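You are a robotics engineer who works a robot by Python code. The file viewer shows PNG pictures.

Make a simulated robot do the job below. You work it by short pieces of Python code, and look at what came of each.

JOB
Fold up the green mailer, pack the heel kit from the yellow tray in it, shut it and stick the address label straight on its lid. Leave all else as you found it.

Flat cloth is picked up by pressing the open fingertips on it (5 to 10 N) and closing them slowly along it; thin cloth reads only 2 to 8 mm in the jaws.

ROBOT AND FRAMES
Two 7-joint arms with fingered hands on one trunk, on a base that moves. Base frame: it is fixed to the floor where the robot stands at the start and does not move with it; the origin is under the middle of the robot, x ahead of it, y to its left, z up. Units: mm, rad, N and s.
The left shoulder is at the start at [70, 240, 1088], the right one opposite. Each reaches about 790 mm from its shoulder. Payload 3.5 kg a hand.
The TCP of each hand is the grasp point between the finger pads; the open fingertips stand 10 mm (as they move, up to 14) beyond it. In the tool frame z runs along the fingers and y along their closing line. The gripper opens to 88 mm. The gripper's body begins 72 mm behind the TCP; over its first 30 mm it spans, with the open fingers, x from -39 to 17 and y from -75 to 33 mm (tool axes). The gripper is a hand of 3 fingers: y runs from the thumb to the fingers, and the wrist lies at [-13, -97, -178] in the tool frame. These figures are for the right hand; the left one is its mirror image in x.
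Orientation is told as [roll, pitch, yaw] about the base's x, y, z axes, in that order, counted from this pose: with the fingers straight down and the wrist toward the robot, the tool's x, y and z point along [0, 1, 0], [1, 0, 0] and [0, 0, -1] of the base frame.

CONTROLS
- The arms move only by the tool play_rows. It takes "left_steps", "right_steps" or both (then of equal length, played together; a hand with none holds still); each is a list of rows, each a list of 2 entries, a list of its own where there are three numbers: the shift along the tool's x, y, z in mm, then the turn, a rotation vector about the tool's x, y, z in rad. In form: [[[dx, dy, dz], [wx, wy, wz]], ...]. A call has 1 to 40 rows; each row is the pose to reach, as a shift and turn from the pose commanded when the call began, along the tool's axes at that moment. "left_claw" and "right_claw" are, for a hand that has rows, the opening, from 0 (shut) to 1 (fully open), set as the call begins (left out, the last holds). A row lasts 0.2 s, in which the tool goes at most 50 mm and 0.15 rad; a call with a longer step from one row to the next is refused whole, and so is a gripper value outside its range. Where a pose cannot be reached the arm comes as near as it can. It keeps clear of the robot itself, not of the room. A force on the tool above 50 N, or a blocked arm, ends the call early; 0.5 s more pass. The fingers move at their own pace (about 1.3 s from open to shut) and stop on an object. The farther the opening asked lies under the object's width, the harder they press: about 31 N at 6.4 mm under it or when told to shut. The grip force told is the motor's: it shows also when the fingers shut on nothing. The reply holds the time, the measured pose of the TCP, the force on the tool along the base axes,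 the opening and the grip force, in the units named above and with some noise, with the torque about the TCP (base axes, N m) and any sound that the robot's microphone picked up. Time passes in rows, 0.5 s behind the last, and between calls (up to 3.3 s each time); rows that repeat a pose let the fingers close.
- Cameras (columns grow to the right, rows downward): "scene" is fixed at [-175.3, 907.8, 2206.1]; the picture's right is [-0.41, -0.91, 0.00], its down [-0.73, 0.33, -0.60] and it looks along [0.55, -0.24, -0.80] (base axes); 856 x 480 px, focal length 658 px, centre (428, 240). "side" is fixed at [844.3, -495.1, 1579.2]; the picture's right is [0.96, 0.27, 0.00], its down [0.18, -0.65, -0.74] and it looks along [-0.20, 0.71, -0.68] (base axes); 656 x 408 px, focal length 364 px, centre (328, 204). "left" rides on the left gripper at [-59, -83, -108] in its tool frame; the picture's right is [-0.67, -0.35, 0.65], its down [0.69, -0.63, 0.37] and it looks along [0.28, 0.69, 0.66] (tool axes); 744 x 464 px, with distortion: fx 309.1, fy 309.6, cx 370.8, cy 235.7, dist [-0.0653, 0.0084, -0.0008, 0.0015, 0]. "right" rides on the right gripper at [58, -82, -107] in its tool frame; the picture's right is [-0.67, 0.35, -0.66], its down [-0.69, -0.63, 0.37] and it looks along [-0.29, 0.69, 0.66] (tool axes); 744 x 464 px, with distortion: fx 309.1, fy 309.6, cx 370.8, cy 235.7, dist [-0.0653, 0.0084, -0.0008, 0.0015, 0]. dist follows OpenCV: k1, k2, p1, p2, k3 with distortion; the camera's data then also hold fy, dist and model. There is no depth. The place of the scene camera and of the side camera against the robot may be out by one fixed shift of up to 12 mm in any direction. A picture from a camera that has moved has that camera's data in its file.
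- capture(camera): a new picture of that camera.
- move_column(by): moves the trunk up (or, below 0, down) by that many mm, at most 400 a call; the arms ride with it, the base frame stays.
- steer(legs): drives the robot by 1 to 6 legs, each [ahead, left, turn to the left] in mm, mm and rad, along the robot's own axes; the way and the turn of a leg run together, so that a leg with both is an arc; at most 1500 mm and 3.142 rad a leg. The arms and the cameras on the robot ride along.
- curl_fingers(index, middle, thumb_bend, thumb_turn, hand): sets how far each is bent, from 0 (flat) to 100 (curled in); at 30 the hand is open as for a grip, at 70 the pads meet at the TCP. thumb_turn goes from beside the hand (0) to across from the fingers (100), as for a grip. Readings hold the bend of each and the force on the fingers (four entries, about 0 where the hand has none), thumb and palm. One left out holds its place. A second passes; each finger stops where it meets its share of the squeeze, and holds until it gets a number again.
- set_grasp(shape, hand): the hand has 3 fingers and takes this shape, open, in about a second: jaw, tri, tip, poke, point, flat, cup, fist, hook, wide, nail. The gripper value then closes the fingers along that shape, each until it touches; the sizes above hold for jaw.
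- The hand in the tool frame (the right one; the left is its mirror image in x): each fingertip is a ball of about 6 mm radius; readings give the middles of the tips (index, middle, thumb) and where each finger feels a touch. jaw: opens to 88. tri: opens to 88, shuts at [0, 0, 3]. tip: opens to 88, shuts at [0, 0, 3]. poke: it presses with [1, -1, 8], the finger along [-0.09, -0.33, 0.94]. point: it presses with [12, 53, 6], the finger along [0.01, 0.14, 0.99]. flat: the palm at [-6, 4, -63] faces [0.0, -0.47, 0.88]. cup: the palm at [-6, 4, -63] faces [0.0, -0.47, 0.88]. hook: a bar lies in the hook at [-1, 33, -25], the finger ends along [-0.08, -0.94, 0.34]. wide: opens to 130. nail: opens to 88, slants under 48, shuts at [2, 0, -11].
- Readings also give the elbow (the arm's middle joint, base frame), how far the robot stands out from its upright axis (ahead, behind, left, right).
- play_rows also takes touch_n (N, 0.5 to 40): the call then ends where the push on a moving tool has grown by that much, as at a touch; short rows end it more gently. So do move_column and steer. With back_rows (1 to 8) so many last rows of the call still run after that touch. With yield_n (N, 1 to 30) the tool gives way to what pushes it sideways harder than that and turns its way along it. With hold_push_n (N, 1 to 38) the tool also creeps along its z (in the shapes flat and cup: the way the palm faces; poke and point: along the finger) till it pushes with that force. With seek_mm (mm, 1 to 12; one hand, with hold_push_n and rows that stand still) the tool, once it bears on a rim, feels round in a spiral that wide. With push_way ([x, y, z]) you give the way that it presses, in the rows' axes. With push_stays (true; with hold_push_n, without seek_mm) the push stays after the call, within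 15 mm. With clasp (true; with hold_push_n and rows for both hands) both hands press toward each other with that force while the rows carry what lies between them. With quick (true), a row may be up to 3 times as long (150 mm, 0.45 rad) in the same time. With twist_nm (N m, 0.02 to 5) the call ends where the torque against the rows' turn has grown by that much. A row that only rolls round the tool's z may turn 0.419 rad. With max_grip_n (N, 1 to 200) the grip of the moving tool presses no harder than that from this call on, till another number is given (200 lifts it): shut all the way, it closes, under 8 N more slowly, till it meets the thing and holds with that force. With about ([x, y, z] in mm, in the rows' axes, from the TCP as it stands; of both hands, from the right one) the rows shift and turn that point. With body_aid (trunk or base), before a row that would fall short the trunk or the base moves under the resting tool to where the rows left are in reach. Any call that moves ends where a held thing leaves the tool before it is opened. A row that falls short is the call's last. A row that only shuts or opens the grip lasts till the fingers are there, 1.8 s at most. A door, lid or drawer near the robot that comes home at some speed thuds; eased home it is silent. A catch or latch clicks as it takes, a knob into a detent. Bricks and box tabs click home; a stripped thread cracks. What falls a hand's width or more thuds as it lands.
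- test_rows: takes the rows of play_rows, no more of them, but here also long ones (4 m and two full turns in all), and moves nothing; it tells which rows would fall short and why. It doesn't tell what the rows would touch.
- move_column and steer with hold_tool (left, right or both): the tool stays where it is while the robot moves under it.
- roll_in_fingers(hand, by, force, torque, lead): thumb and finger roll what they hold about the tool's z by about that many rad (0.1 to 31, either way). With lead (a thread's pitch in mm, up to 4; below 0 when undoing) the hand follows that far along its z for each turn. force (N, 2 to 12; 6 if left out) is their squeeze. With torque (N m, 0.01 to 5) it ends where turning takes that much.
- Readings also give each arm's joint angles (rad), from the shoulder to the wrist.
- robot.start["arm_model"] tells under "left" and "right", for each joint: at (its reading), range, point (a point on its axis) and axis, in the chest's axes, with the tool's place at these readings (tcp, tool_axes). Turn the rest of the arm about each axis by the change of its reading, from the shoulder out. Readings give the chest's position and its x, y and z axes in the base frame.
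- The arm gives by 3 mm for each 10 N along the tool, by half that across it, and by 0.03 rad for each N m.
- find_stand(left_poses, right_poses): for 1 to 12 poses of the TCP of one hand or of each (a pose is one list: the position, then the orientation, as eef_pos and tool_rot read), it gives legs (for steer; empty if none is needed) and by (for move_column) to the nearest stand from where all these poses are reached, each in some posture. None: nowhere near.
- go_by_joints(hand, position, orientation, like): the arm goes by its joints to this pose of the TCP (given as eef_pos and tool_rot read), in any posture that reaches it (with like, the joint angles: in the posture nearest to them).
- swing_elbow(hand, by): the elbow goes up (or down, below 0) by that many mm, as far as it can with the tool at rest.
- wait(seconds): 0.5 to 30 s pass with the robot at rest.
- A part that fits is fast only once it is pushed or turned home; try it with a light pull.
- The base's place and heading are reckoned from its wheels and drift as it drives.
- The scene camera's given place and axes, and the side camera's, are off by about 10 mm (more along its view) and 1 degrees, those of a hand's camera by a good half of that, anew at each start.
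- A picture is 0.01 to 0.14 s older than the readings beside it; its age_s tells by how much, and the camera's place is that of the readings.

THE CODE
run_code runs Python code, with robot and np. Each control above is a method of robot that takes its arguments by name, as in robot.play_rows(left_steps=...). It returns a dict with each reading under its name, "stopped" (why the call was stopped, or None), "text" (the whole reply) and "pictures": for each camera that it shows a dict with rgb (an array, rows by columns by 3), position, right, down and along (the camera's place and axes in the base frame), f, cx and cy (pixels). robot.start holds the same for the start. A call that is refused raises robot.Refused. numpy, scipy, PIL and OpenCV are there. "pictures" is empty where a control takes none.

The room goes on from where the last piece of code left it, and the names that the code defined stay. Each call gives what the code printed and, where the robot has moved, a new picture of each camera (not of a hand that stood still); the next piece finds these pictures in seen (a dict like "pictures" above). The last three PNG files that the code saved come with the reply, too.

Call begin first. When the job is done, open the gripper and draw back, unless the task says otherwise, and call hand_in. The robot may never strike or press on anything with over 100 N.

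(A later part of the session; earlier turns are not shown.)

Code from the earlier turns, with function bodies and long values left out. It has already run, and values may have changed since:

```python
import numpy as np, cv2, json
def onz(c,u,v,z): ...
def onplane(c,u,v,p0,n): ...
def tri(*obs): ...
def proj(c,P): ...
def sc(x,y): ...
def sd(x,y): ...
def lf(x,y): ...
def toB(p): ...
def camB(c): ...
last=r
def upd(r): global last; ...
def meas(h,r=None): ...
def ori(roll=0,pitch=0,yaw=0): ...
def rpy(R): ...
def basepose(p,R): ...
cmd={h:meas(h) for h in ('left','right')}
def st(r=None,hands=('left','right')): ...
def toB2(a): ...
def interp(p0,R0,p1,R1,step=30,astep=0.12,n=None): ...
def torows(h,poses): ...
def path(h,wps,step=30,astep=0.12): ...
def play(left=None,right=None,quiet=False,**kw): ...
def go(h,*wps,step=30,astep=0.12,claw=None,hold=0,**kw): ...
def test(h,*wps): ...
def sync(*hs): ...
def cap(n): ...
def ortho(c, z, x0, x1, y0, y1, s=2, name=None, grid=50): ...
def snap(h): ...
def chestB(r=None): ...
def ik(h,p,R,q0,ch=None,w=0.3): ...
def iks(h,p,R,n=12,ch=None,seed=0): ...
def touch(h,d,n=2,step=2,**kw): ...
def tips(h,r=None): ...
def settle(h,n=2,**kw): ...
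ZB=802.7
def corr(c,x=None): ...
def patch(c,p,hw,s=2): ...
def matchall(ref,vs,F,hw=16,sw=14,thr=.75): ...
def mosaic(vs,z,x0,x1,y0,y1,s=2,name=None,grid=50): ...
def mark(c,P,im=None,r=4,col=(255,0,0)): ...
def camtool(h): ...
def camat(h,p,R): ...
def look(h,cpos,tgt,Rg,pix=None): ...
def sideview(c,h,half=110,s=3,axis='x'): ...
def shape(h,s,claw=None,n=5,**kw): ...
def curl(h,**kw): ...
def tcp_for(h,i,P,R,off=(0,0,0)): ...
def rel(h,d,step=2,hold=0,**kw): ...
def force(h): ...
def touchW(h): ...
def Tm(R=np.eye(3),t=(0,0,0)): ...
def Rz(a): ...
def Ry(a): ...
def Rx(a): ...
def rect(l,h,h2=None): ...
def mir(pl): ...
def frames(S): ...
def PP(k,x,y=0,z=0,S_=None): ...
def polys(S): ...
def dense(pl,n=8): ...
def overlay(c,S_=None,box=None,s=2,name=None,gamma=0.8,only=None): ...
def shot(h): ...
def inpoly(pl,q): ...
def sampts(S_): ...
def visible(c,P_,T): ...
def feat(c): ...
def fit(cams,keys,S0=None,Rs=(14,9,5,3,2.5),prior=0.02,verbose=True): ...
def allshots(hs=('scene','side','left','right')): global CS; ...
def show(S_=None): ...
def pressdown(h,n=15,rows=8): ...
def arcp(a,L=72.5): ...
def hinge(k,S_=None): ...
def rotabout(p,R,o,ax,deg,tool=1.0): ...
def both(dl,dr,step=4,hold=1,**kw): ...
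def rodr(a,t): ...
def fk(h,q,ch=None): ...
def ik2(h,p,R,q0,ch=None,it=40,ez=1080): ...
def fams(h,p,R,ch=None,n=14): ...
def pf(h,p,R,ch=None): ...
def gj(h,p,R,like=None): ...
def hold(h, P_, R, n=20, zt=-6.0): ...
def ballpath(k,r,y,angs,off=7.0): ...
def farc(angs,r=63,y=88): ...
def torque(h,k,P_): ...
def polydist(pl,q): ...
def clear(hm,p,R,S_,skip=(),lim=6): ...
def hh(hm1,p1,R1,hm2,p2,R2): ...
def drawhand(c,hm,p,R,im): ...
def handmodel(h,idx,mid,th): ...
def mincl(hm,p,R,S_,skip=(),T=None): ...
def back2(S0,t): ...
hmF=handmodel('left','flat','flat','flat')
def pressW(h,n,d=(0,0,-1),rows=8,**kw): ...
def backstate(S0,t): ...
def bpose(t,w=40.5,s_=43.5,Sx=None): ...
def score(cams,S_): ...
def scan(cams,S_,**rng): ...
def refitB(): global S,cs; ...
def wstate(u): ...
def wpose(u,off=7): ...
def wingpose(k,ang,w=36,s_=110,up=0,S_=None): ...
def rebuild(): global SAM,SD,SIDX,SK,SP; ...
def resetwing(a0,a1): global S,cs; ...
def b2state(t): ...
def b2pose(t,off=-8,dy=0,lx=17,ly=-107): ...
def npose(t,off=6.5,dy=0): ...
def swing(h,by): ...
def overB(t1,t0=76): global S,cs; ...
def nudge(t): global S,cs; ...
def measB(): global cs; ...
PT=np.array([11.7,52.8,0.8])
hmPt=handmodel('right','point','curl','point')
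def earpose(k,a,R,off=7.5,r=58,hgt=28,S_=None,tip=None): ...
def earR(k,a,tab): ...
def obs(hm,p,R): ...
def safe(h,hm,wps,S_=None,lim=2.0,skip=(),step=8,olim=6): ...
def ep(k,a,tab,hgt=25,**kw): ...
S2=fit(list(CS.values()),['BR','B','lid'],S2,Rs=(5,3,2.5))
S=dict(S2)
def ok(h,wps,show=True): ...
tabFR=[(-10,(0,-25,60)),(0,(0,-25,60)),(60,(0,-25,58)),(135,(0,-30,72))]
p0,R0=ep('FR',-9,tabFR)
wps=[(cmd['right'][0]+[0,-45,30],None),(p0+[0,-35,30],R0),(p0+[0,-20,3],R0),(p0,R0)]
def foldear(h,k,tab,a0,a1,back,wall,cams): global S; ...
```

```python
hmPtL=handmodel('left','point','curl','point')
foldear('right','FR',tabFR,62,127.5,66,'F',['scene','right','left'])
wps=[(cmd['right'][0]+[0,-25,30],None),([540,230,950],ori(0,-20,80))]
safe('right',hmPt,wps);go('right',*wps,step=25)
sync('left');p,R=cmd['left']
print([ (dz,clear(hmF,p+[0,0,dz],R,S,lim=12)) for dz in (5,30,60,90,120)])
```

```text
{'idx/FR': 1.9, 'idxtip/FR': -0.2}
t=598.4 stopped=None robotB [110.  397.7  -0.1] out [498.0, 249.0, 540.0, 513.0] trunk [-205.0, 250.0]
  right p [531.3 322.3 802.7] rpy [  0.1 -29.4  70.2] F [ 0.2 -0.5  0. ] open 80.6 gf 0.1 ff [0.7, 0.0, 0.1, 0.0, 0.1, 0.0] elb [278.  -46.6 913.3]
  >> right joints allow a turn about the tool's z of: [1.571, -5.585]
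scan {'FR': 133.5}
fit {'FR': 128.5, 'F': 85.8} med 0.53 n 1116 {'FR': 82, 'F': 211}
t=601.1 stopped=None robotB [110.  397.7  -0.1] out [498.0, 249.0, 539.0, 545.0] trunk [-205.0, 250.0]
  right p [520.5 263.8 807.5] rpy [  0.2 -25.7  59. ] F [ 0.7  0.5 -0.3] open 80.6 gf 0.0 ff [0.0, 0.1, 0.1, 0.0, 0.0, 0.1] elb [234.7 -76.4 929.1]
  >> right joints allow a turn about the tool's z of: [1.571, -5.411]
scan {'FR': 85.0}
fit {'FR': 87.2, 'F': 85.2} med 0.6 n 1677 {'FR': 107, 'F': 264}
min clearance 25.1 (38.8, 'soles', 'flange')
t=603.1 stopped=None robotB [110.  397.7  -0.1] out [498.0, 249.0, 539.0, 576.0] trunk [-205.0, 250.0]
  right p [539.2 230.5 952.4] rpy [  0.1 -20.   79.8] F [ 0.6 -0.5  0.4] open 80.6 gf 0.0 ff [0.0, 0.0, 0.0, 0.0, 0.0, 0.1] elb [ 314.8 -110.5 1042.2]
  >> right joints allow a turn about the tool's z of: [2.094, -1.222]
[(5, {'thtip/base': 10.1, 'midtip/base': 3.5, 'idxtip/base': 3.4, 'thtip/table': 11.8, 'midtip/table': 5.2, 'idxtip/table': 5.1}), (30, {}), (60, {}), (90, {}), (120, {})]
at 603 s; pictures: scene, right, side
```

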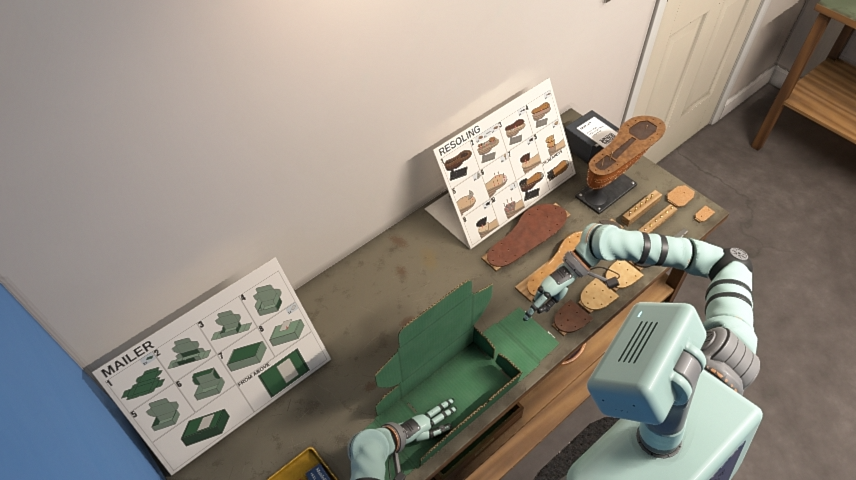

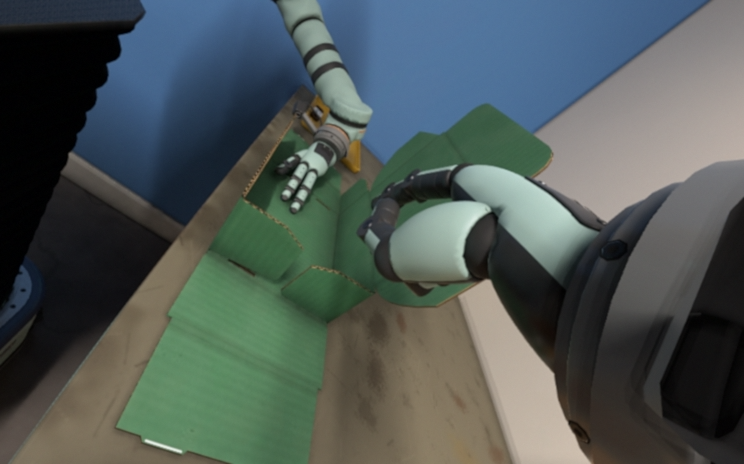

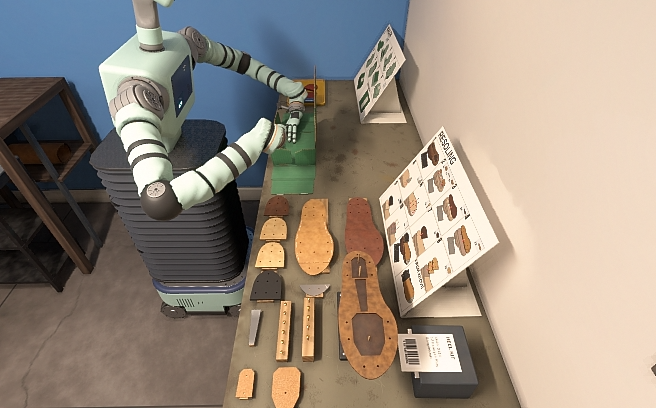

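```python
p,R=cmd['left']
go('left',(p+[0,0,25],R),(p+[0,0,140],R),step=15)
wps=[([550,660,930],ori(0,-22,-85))];safe('left',hmF,wps);go('left',*wps,step=25)
shape('left','point');shape('right','jaw',1.0,n=3)
print(last['left_fingertips'])
hmJo=handmodel('right','open','open','open');hmJoL=handmodel('left','open','open','open')
Rh=ori(0,0,85)
wps=[([552,330,935],Rh),([552,430,915],Rh),([552,430,ZB+9+10],Rh)]
safe('right',hmJo,wps);print(clear(hmJo,np.array([552,430,ZB+9]),Rh,S,lim=25))
go('right',*wps,step=22,hold=1)
touch('right',[0,0,-18],3,step=1.5)
play(right=[cmd['right']]*7,hold_push_n=16,push_stays=True)
allshots();S=fit(list(CS.values()),['x','y','yaw','F','B','lid','FR','BR','FL','BL','WL','WR'],S,Rs=(5,3,2.5));show(S)
```

```text
t=605.7 stopped=None robotB [110.  397.7  -0.1] out [503.0, 249.0, 563.0, 576.0] trunk [-205.0, 250.0]
  left p [541.9 557.4 894.6] rpy [ -0.3 -15.1 -89.7] F [-0.6  0.7  0.6] open 0.0 gf 0.1 ff [0.1, 0.0, 0.1, 0.0, 0.0, 0.0] elb [ 331.8  882.5 1049.4]
  >> left joints allow a turn about the tool's z of: [3.84, -0.698]
min clearance 51.7 (157.2, 'tray', 'cam')
t=607.1 stopped=None robotB [110.  397.7  -0.1] out [494.0, 249.0, 590.0, 575.0] trunk [-205.0, 250.0]
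  left p [550.8 659.5 929.9] rpy [  0.2 -22.1 -85.3] F [ 0.1 -0.9 -0.2] open 0.0 gf 0.1 ff [0.0, 0.0, 0.1, 0.0, 0.0, 0.0] elb [ 274.8  912.4 1078. ]
  >> left joints allow a turn about the tool's z of: [0.524, -0.873]
[[-12.1, 52.3, -0.4], [8.5, -5.9, -47.4], [-14.8, 24.7, -22.6]]
min clearance 11.0 (99.9, 'soles', 'thtip')
{'midtip/base': 1.0, 'thtip/base': 1.7, 'idx/base': 12.7, 'th/base': 16.2, 'mid/base': 12.7, 'idxtip/base': 1.0, 'midtip/table': 2.7, 'thtip/table': 3.4, 'idx/table': 14.4, 'th/table': 17.9, 'mid/table': 14.4, 'idxtip/table': 2.7}
t=614.2 stopped=None robotB [110.  397.7  -0.1] out [497.0, 249.0, 590.0, 388.0] trunk [-205.0, 250.0]
  right p [552.  431.2 822.3] rpy [ 0.1 -0.2 85. ] F [ 0.5 -0.2  0. ] open 86.3 gf 0.0 ff [0.0, 0.0, 0.0, 0.1, 0.0, 0.0] elb [445.4  67.4 990.4]
  >> right joints allow a turn about the tool's z of: [1.92, -4.189]
t=616.6 stopped=stopped in row 9 (right hand): the force on the tool changed by as much as was asked; the commanded pose now lies on the row's line, as far along as the tool got robotB [110.  397.7  -0.1] out [498.0, 249.0, 590.0, 387.0] trunk [-204.0, 250.0]
  right p [552.7 433.  812.5] rpy [ 0.1 -0.3 85. ] F [-0.   0.2  1.5] open 86.7 gf 0.0 ff [0.0, 0.7, 0.1, 0.0, 0.1, 0.1] elb [441.8  66.5 982.8]
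  >> right joints allow a turn about the tool's z of: [2.094, -4.014]
  >> stopped in row 9 (right hand): the force on the tool changed by as much as was asked; the commanded pose now lies on the row's line, as far along as the tool got
t=618.3 stopped=None robotB [110.  397.7  -0.1] out [497.0, 249.0, 589.0, 390.0] trunk [-204.0, 250.0]
  right p [551.3 431.8 810.7] rpy [-0.2 -1.7 84.8] F [ 0.8 -2.4 16.2] open 86.7 gf 0.1 ff [0.0, 14.3, 0.1, 0.1, 1.8, 0.1] elb [437.3  65.1 980.4]
  >> right joints allow a turn about the tool's z of: [2.094, -4.014]
fit {'x': 560.1, 'y': 453.9, 'yaw': 0.1, 'F': 85.0, 'B': 90.9, 'lid': -3.0, 'FR': 88.6, 'BR': 82.3, 'FL': -0.4, 'BL': 1.4, 'WL': -1.0, 'WR': -3.7} med 0.48 n 1649 {'F': 227, 'B': 206, 'lid': 121, 'FR': 79, 'BR': 64, 'FL': 83, 'BL': 82, 'WL': 95, 'WR': 114}
at 618 s; pictures: scene, right, left, side, a.png, b.png, c.png
```

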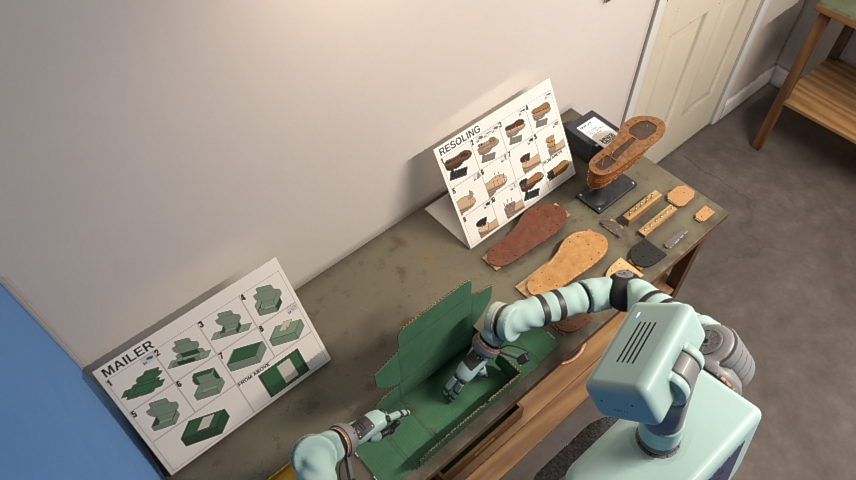

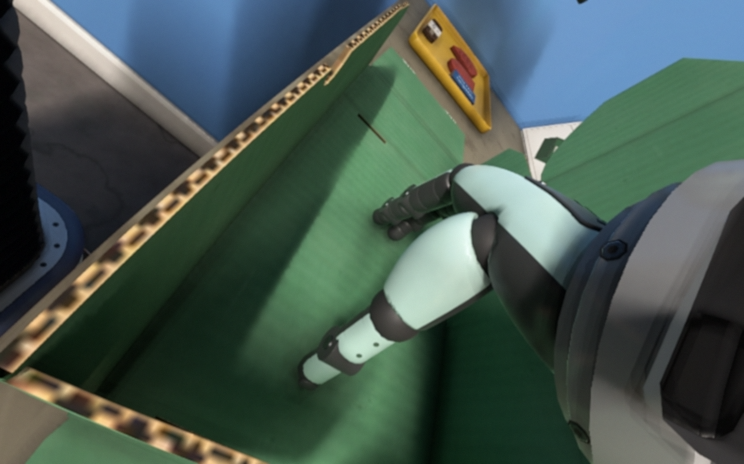

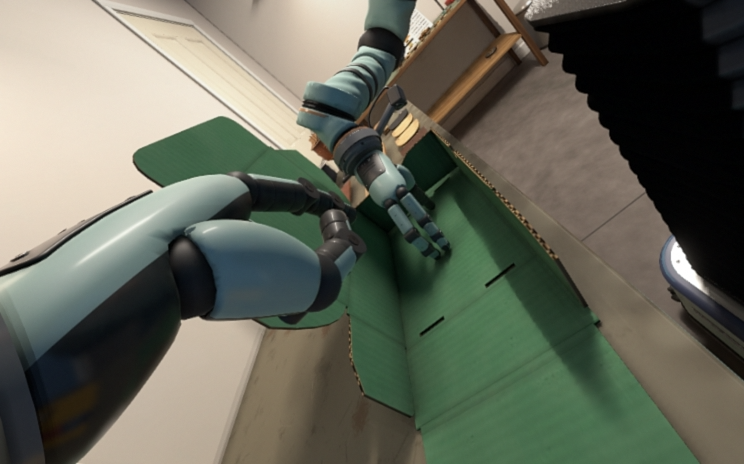

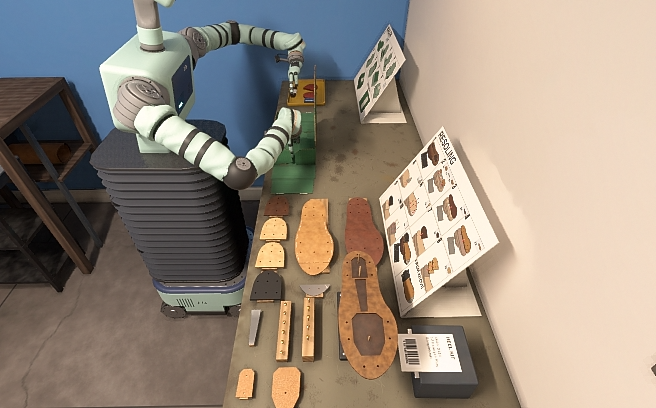

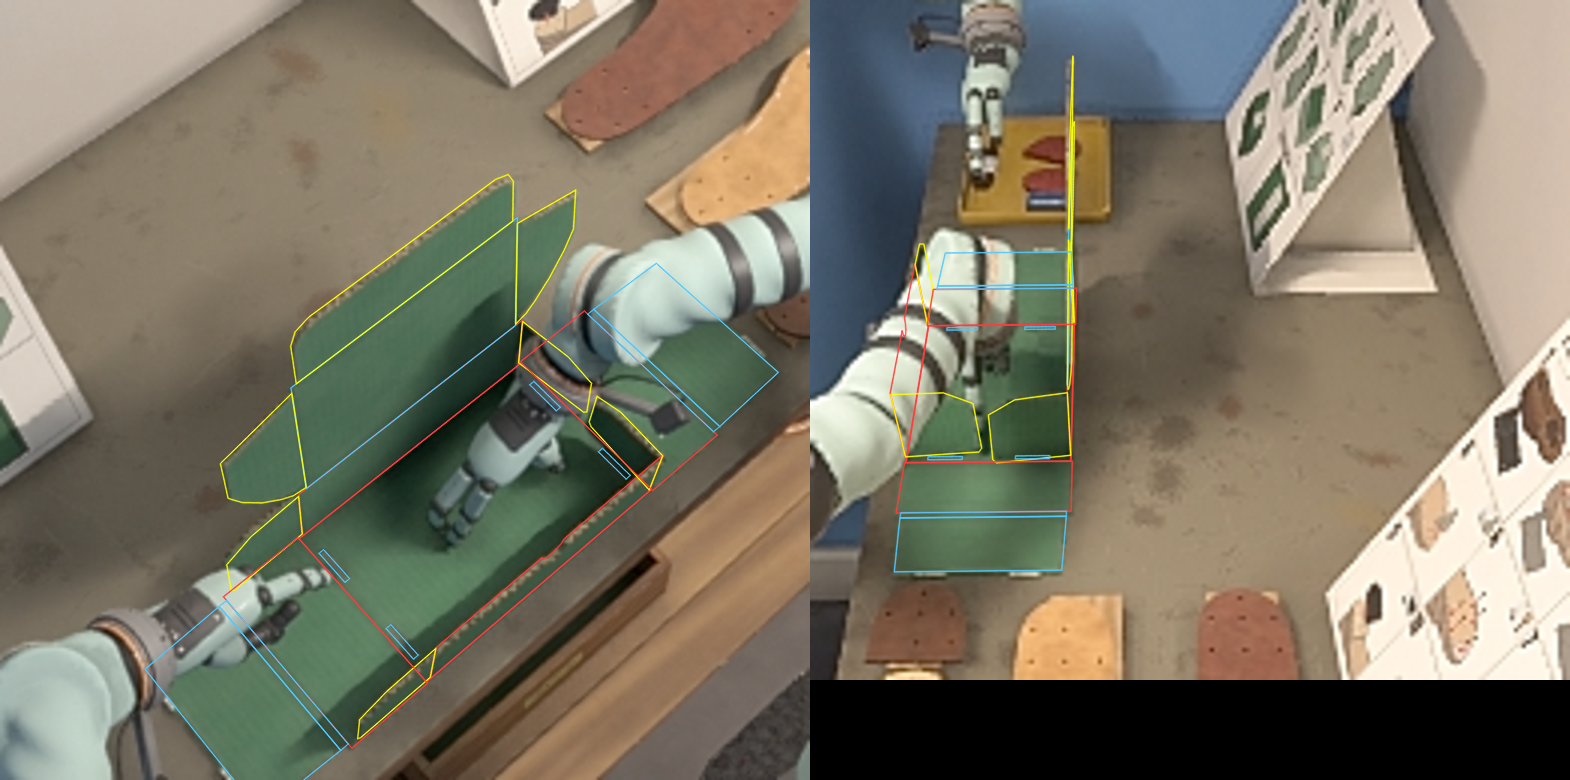

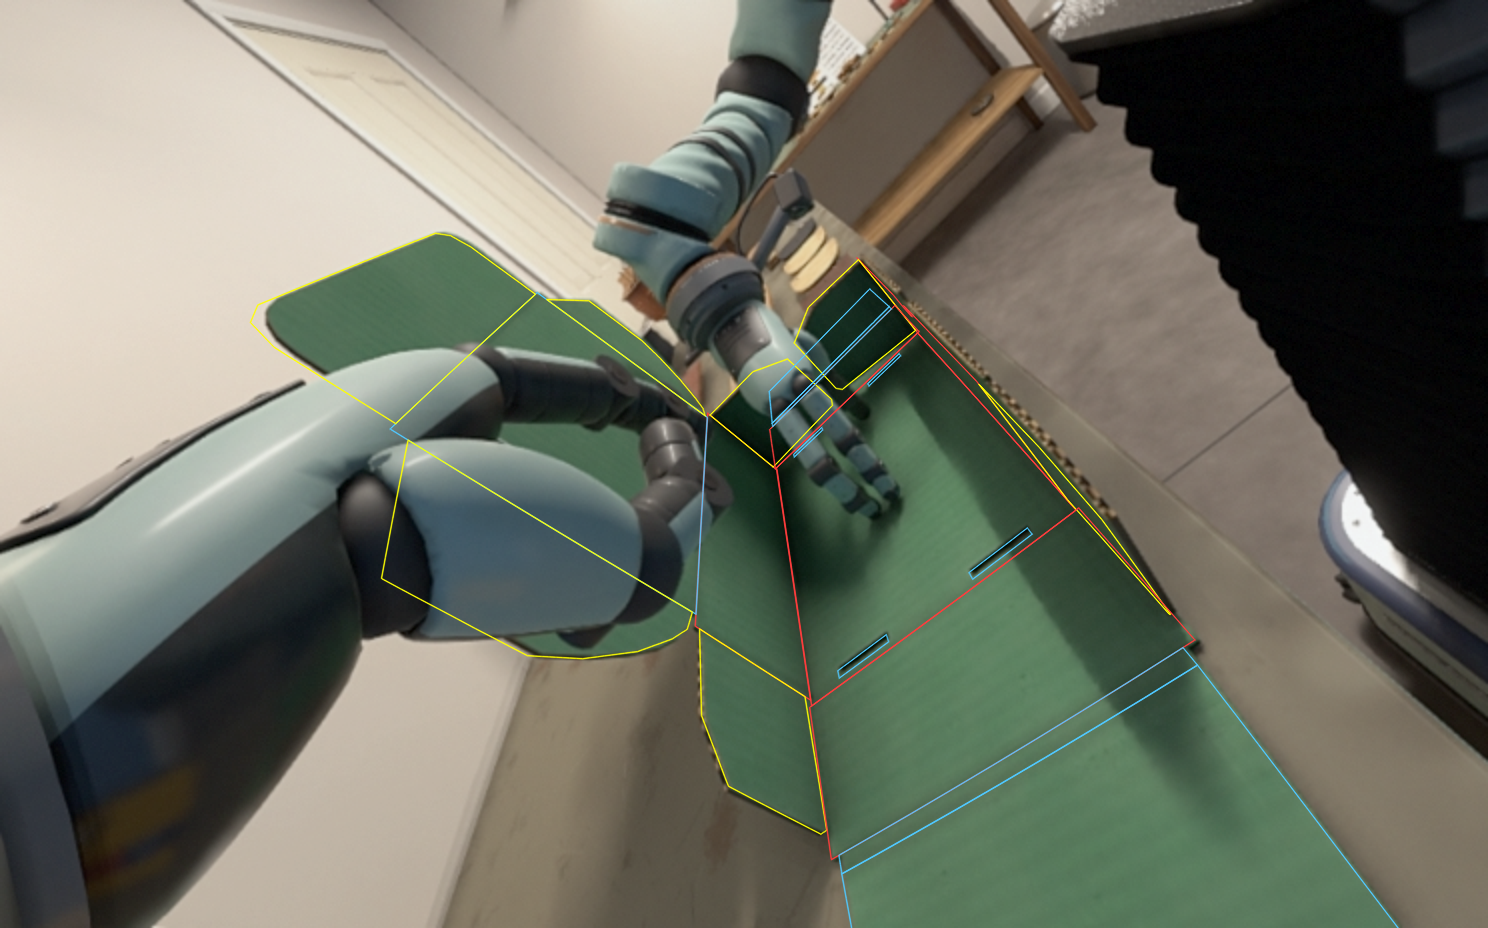

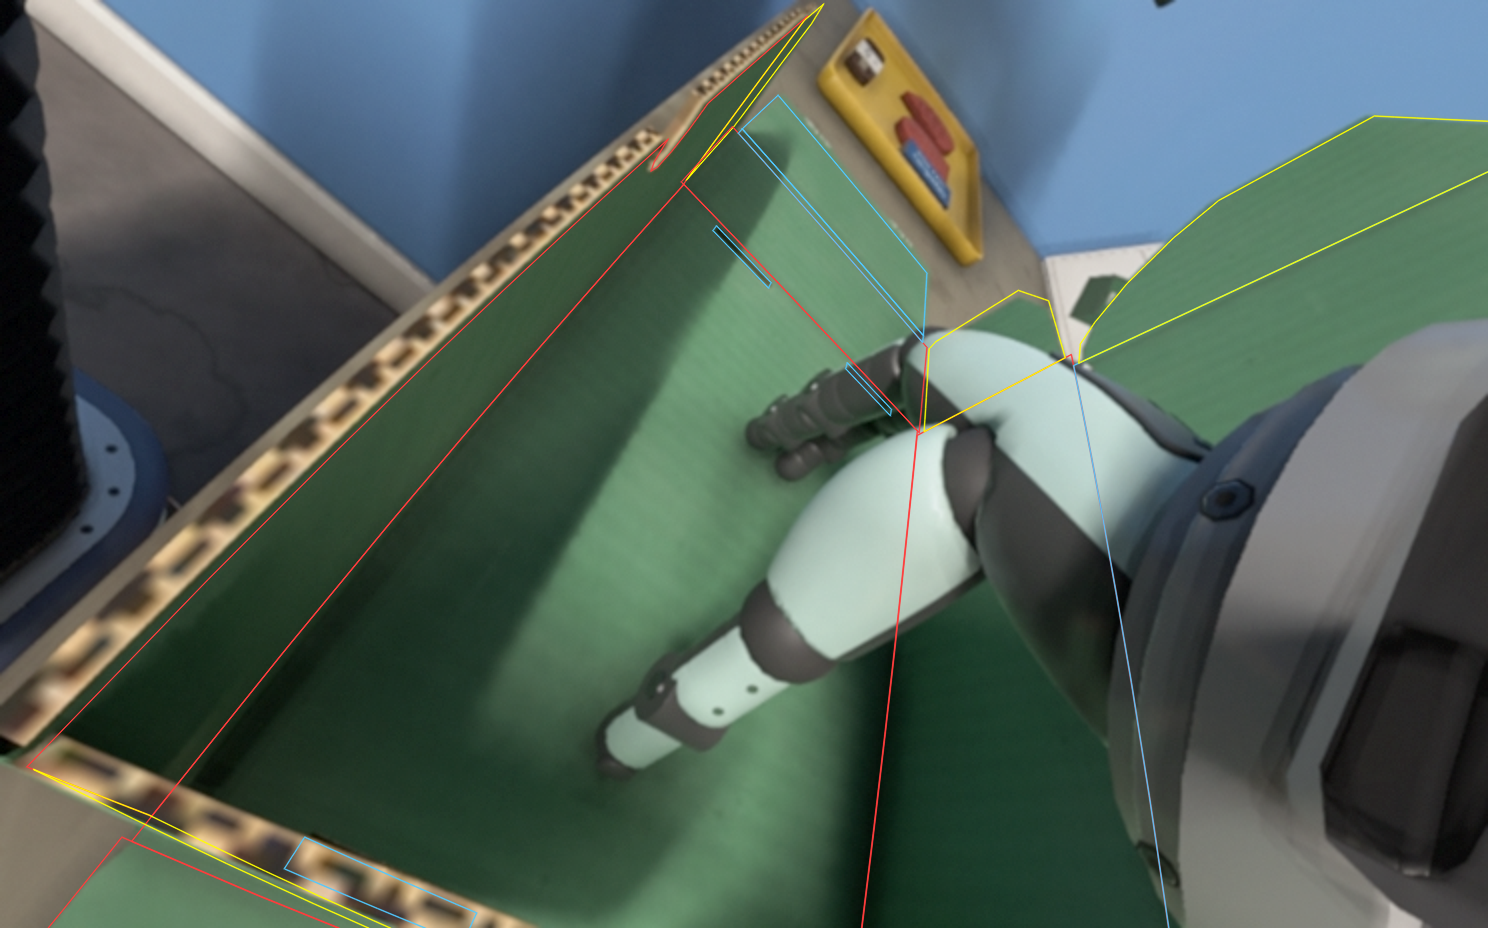

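```python
p,R=cmd['right'];play(right=[(p,ori(0,-0.5,85)),(p,ori(0,1.0,85))]+[(p,ori(0,1.0,85))]*5,hold_push_n=17,push_stays=True)
S.update(BR=85,FR=87,B=90,lid=-1.5,FL=0,BL=0.5)
PTL=PT*np.array([-1,1,1])
def ep(k,a,tab,hgt=25,**kw): return earpose(k,a,earR(k,a,tab),hgt=hgt,tip=PTL if k[1]=='L' else PT,**kw)
tabBL=[(-10,(0,-22,-100)),(0,(0,-22,-100)),(60,(0,-22,-75)),(122,(0,-30,-55)),(135,(0,-30,-50))]
tabFL=[(-10,(0,-22,-60)),(0,(0,-22,-60)),(60,(0,-22,-58)),(135,(0,-28,-72))]
for k,tab in (('BL',tabBL),('FL',tabFL)):
  for a in (-9,0,30,60,90,110,129):
    p,R=ep(k,a,tab);print(k,a,np.round(p),clear(hmPtL,p,R,dict(S,**{'BL':85,k:max(a,0)}),lim=12),obs(hmPtL,p,R),hh(hmPtL,p,R,hmJo,*meas('right')))
sync('left');p0,R0=ep('BL',-9,tabBL)
wps=[([600,720,900],ori(0,-22,-95)),(p0+[5,40,55],R0),(p0+[3,20,3],R0),(p0,R0)]
safe('left',hmPtL,wps);print(ok('left',wps+[ep('BL',a,tabBL) for a in range(0,130,10)]))
```

```text
t=620.1 stopped=None robotB [110.  397.7  -0.1] out [497.0, 249.0, 589.0, 384.0] trunk [-204.0, 250.0]
  right p [551.8 432.7 813.1] rpy [-0.1  0.5 84.9] F [ 1.1 -2.1 16.9] open 86.7 gf 0.0 ff [0.0, 17.0, 0.0, 0.0, 0.1, 0.0] elb [444.7  74.9 986. ]
  >> right joints allow a turn about the tool's z of: [2.094, -4.014]
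BL -9 [670. 670. 808.] {'idx/BL': 10.0, 'idxtip/BL': 8.9} (31.9, 'tray', 'cam') (152.3, 'idxtip', 'mid')
BL 0 [661. 672. 808.] {'idx/BL': 1.0, 'idxtip/BL': -0.0} (31.6, 'tray', 'cam') (149.5, 'idxtip', 'mid')
BL 30 [621. 671. 808.] {'idx/BL': 0.9, 'idxtip/BL': -0.1} (34.5, 'tray', 'cam') (134.1, 'idxtip', 'mid')
BL 60 [586. 653. 808.] {'idx/BL': 0.6, 'idxtip/BL': -0.2} (54.7, 'tray', 'cam') (110.3, 'idxtip', 'mid')
BL 90 [567. 623. 805.] {'idx/BL': 0.9, 'idxtip/BL': -0.4} (54.1, 'tray', 'wrist') (81.0, 'idxtip', 'mid')
BL 110 [563. 601. 803.] {'idx/BL': 1.1, 'idxtip/BL': -0.4} (58.9, 'tray', 'wrist') (61.1, 'idxtip', 'mid')
BL 129 [565. 580. 801.] {'idx/BL': 1.0, 'idxtip/BL': -0.5} (76.4, 'tray', 'wrist') (45.4, 'idxtip', 'mid')
FL -9 [452. 672. 807.] {'idx/FL': 5.9, 'idxtip/FL': 6.2} (82.8, 'tray', 'flange') (151.1, 'idxtip', 'idx')
FL 0 [461. 674. 807.] {'idx/FL': -3.1, 'idxtip/FL': -2.8} (76.6, 'tray', 'flange') (148.3, 'idxtip', 'idx')
FL 30 [490. 669. 810.] {'idx/FL': -2.3, 'idxtip/FL': -2.0} (65.8, 'tray', 'flange') (133.0, 'idxtip', 'idx')
FL 60 [513. 651. 812.] {'idx/FL': -1.0, 'idxtip/FL': -0.7} (72.4, 'tray', 'flange') (109.3, 'idxtip', 'idx')
FL 90 [530. 623. 811.] {'idx/FL': 0.6, 'idxtip/FL': -0.3} (68.3, 'tray', 'wrist') (80.1, 'idxtip', 'idx')
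FL 110 [533. 603. 810.] {'idx/FL': 1.5, 'idxtip/FL': -0.3} (66.9, 'tray', 'wrist') (60.2, 'idxtip', 'idx')
FL 129 [529. 585. 808.] {'idx/FL': 2.0, 'idxtip/FL': -0.2} (67.9, 'tray', 'wrist') (44.5, 'idxtip', 'idx')
min clearance 9.4 (31.9, 'tray', 'cam')
left hand would fall short: row 3 (row 3: the arm is stretched; short by 28.0 mm and 0.0 rad; another posture of the arm reaches the last pose; with body_aid the robot looks for a place from which the rows are in reach)
Traceback (most recent call last):
  File "code82", line 12, in <module>
    safe('left',hmPtL,wps);print(ok('left',wps+[ep('BL',a,tabBL) for a in range(0,130,10)]))
    ~~~~^^^^^^^^^^^^^^^^^^
  File "code73", line 11, in safe
    assert ok(h,wps)
           ~~^^^^^^^
AssertionError
at 620 s; pictures: scene, side
```

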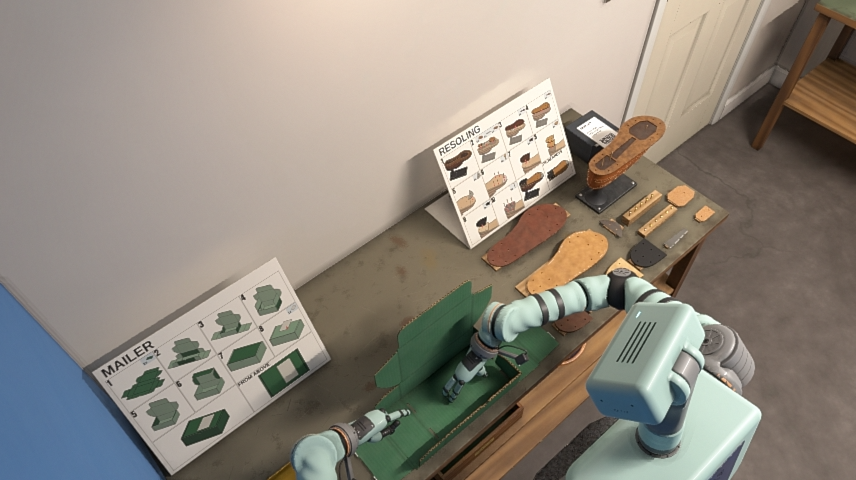

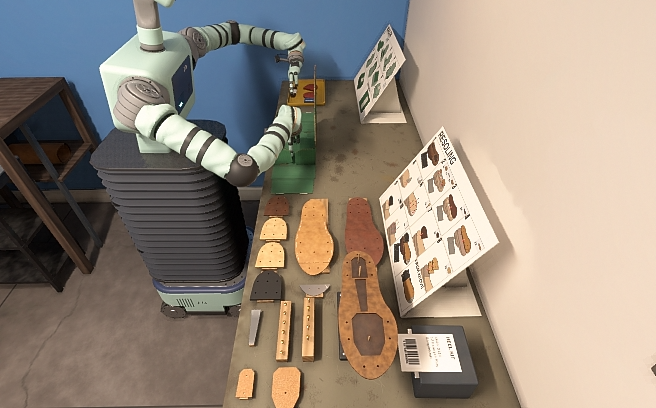

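```python
p,R=cmd['right'];p=p+[0,0,0]
play(right=[(p-[0,0,1],ori(0,-1,85)),(p-[0,0,2.5],ori(0,-2.5,85))]+[(p-[0,0,2.5],ori(0,-3.5,85))]*5,hold_push_n=18,push_stays=True)
for y0 in (-88,-80):
  tabBL=[(-10,(0,-22,y0)),(0,(0,-22,y0)),(60,(0,-22,-70)),(122,(0,-30,-55)),(135,(0,-30,-50))]
  for a in (-9,0,15,30):
    p,R=ep('BL',a,tabBL);print(y0,a,np.round(p),clear(hmPtL,p,R,dict(S,BL=max(a,0)),lim=12),obs(hmPtL,p,R))
  p0,R0=ep('BL',-9,tabBL)
  wps=[([600,720,900],R0),(p0+[3,30,55],R0),(p0+[2,18,3],R0),(p0,R0)]
  print(ok('left',wps+[ep('BL',a,tabBL) for a in range(0,130,10)]))
```

```text
t=621.7 stopped=None robotB [110.  397.7  -0.1] out [499.0, 249.0, 589.0, 391.0] trunk [-204.0, 250.0]
  right p [553.5 432.1 810.2] rpy [ 0.2 -2.3 85.3] F [-1.2 -2.2 18.7] open 86.7 gf 0.1 ff [0.0, 13.9, 0.1, 0.0, 5.7, 0.0] elb [437.   64.5 980.4]
  >> right joints allow a turn about the tool's z of: [2.094, -4.014]
-88 -9 [660. 673. 808.] {'idx/BL': 10.0, 'idxtip/BL': 9.0} (33.6, 'tray', 'cam')
-88 0 [651. 675. 808.] {'idx/BL': 1.0, 'idxtip/BL': 0.0} (33.1, 'tray', 'cam')
-88 15 [632. 676. 808.] {'idx/BL': 1.0, 'idxtip/BL': -0.0} (34.6, 'tray', 'cam')
-88 30 [614. 672. 808.] {'idx/BL': 1.0, 'idxtip/BL': -0.1} (39.0, 'tray', 'cam')
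True
-80 -9 [653. 674. 808.] {'idx/BL': 9.2, 'thtip/BL': 10.8, 'idxtip/BL': 9.0} (37.2, 'tray', 'cam')
-80 0 [644. 676. 808.] {'idx/BL': 0.7, 'thtip/BL': 11.2, 'idxtip/BL': 0.0} (36.4, 'tray', 'cam')
-80 15 [627. 676. 808.] {'idx/BL': 1.0, 'idxtip/BL': -0.0} (38.1, 'tray', 'cam')
-80 30 [610. 672. 808.] {'idx/BL': 1.0, 'idxtip/BL': -0.1} (42.3, 'tray', 'cam')
True
at 622 s; pictures: scene, side
```

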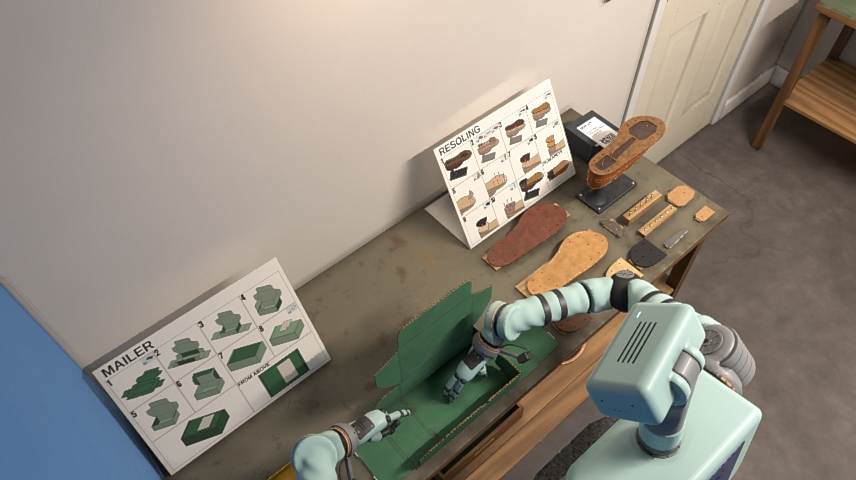

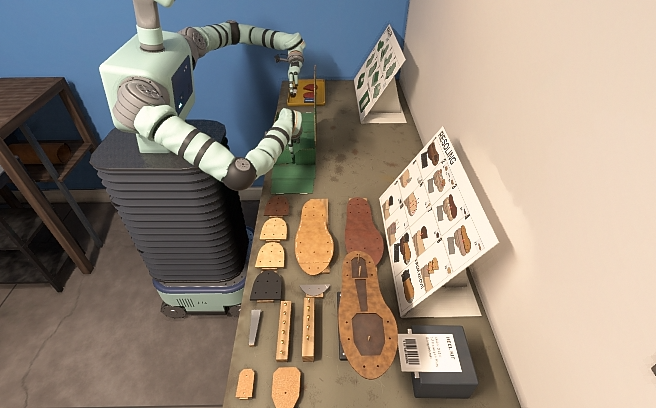

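```python
tabBL=[(-10,(0,-22,-82)),(0,(0,-22,-82)),(60,(0,-22,-70)),(122,(0,-30,-55)),(135,(0,-30,-50))]
p0,R0=ep('BL',-9,tabBL)
wps=[([600,725,900],R0),(p0+[3,35,55],R0),(p0+[2,20,3],R0),(p0,R0)]
safe('left',hmPtL,wps);go('left',*wps,step=20,hold=2)
foldear('left','BL',tabBL,-9,124,62,'B',['scene','right','left']);show(S)
```

```text
min clearance 9.5 (34.1, 'tray', 'cam')
t=625.2 stopped=None robotB [110.  397.7  -0.1] out [587.0, 249.0, 512.0, 391.0] trunk [-204.0, 250.0]
  left p [654.1 673.  808.6] rpy [ -0.  -21.9 -82. ] F [-0.2  0.3  0.6] open 80.6 gf 0.1 ff [0.0, 0.1, 0.1, 0.0, 0.0, 0.1] elb [358.3 826.2 973.7]
  >> left joints allow a turn about the tool's z of: [3.142, -1.047]
{'idx/BL': 1.1, 'idxtip/BL': -0.5}
t=632.0 stopped=None robotB [110.  397.7  -0.1] out [499.0, 249.0, 546.0, 391.0] trunk [-204.0, 250.0]
  left p [564.3 584.3 801.3] rpy [ -0.1 -30.  -54.3] F [-0.9  0.8  0.2] open 80.6 gf 0.1 ff [0.8, 0.1, 0.0, 0.1, 0.1, 0.1] elb [213.5 858.8 926.4]
  >> left joints allow a turn about the tool's z of: [4.014, -1.745]
scan {'BL': 130.0}
fit {'BL': 130.0, 'B': 88.7} med 0.51 n 1012 {'BL': 43, 'B': 79}
t=637.9 stopped=None robotB [110.  397.7  -0.1] out [499.0, 249.0, 557.0, 390.0] trunk [-204.0, 250.0]
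  left p [580.1 649.9 806.4] rpy [  0.2 -22.4 -69.8] F [-0.9  0.6  0.5] open 0.2 gf 0.0 ff [0.0, 0.1, 0.0, 0.1, 0.0, 0.0] elb [261.1 873.6 957.9]
  >> left joints allow a turn about the tool's z of: [3.491, -0.524]
scan {'BL': 96.0}
fit {'BL': 94.6, 'B': 87.8} med 0.44 n 1690 {'BL': 98, 'B': 182}
at 641 s; pictures: scene, right, left, side, a.png, b.png, c.png
```

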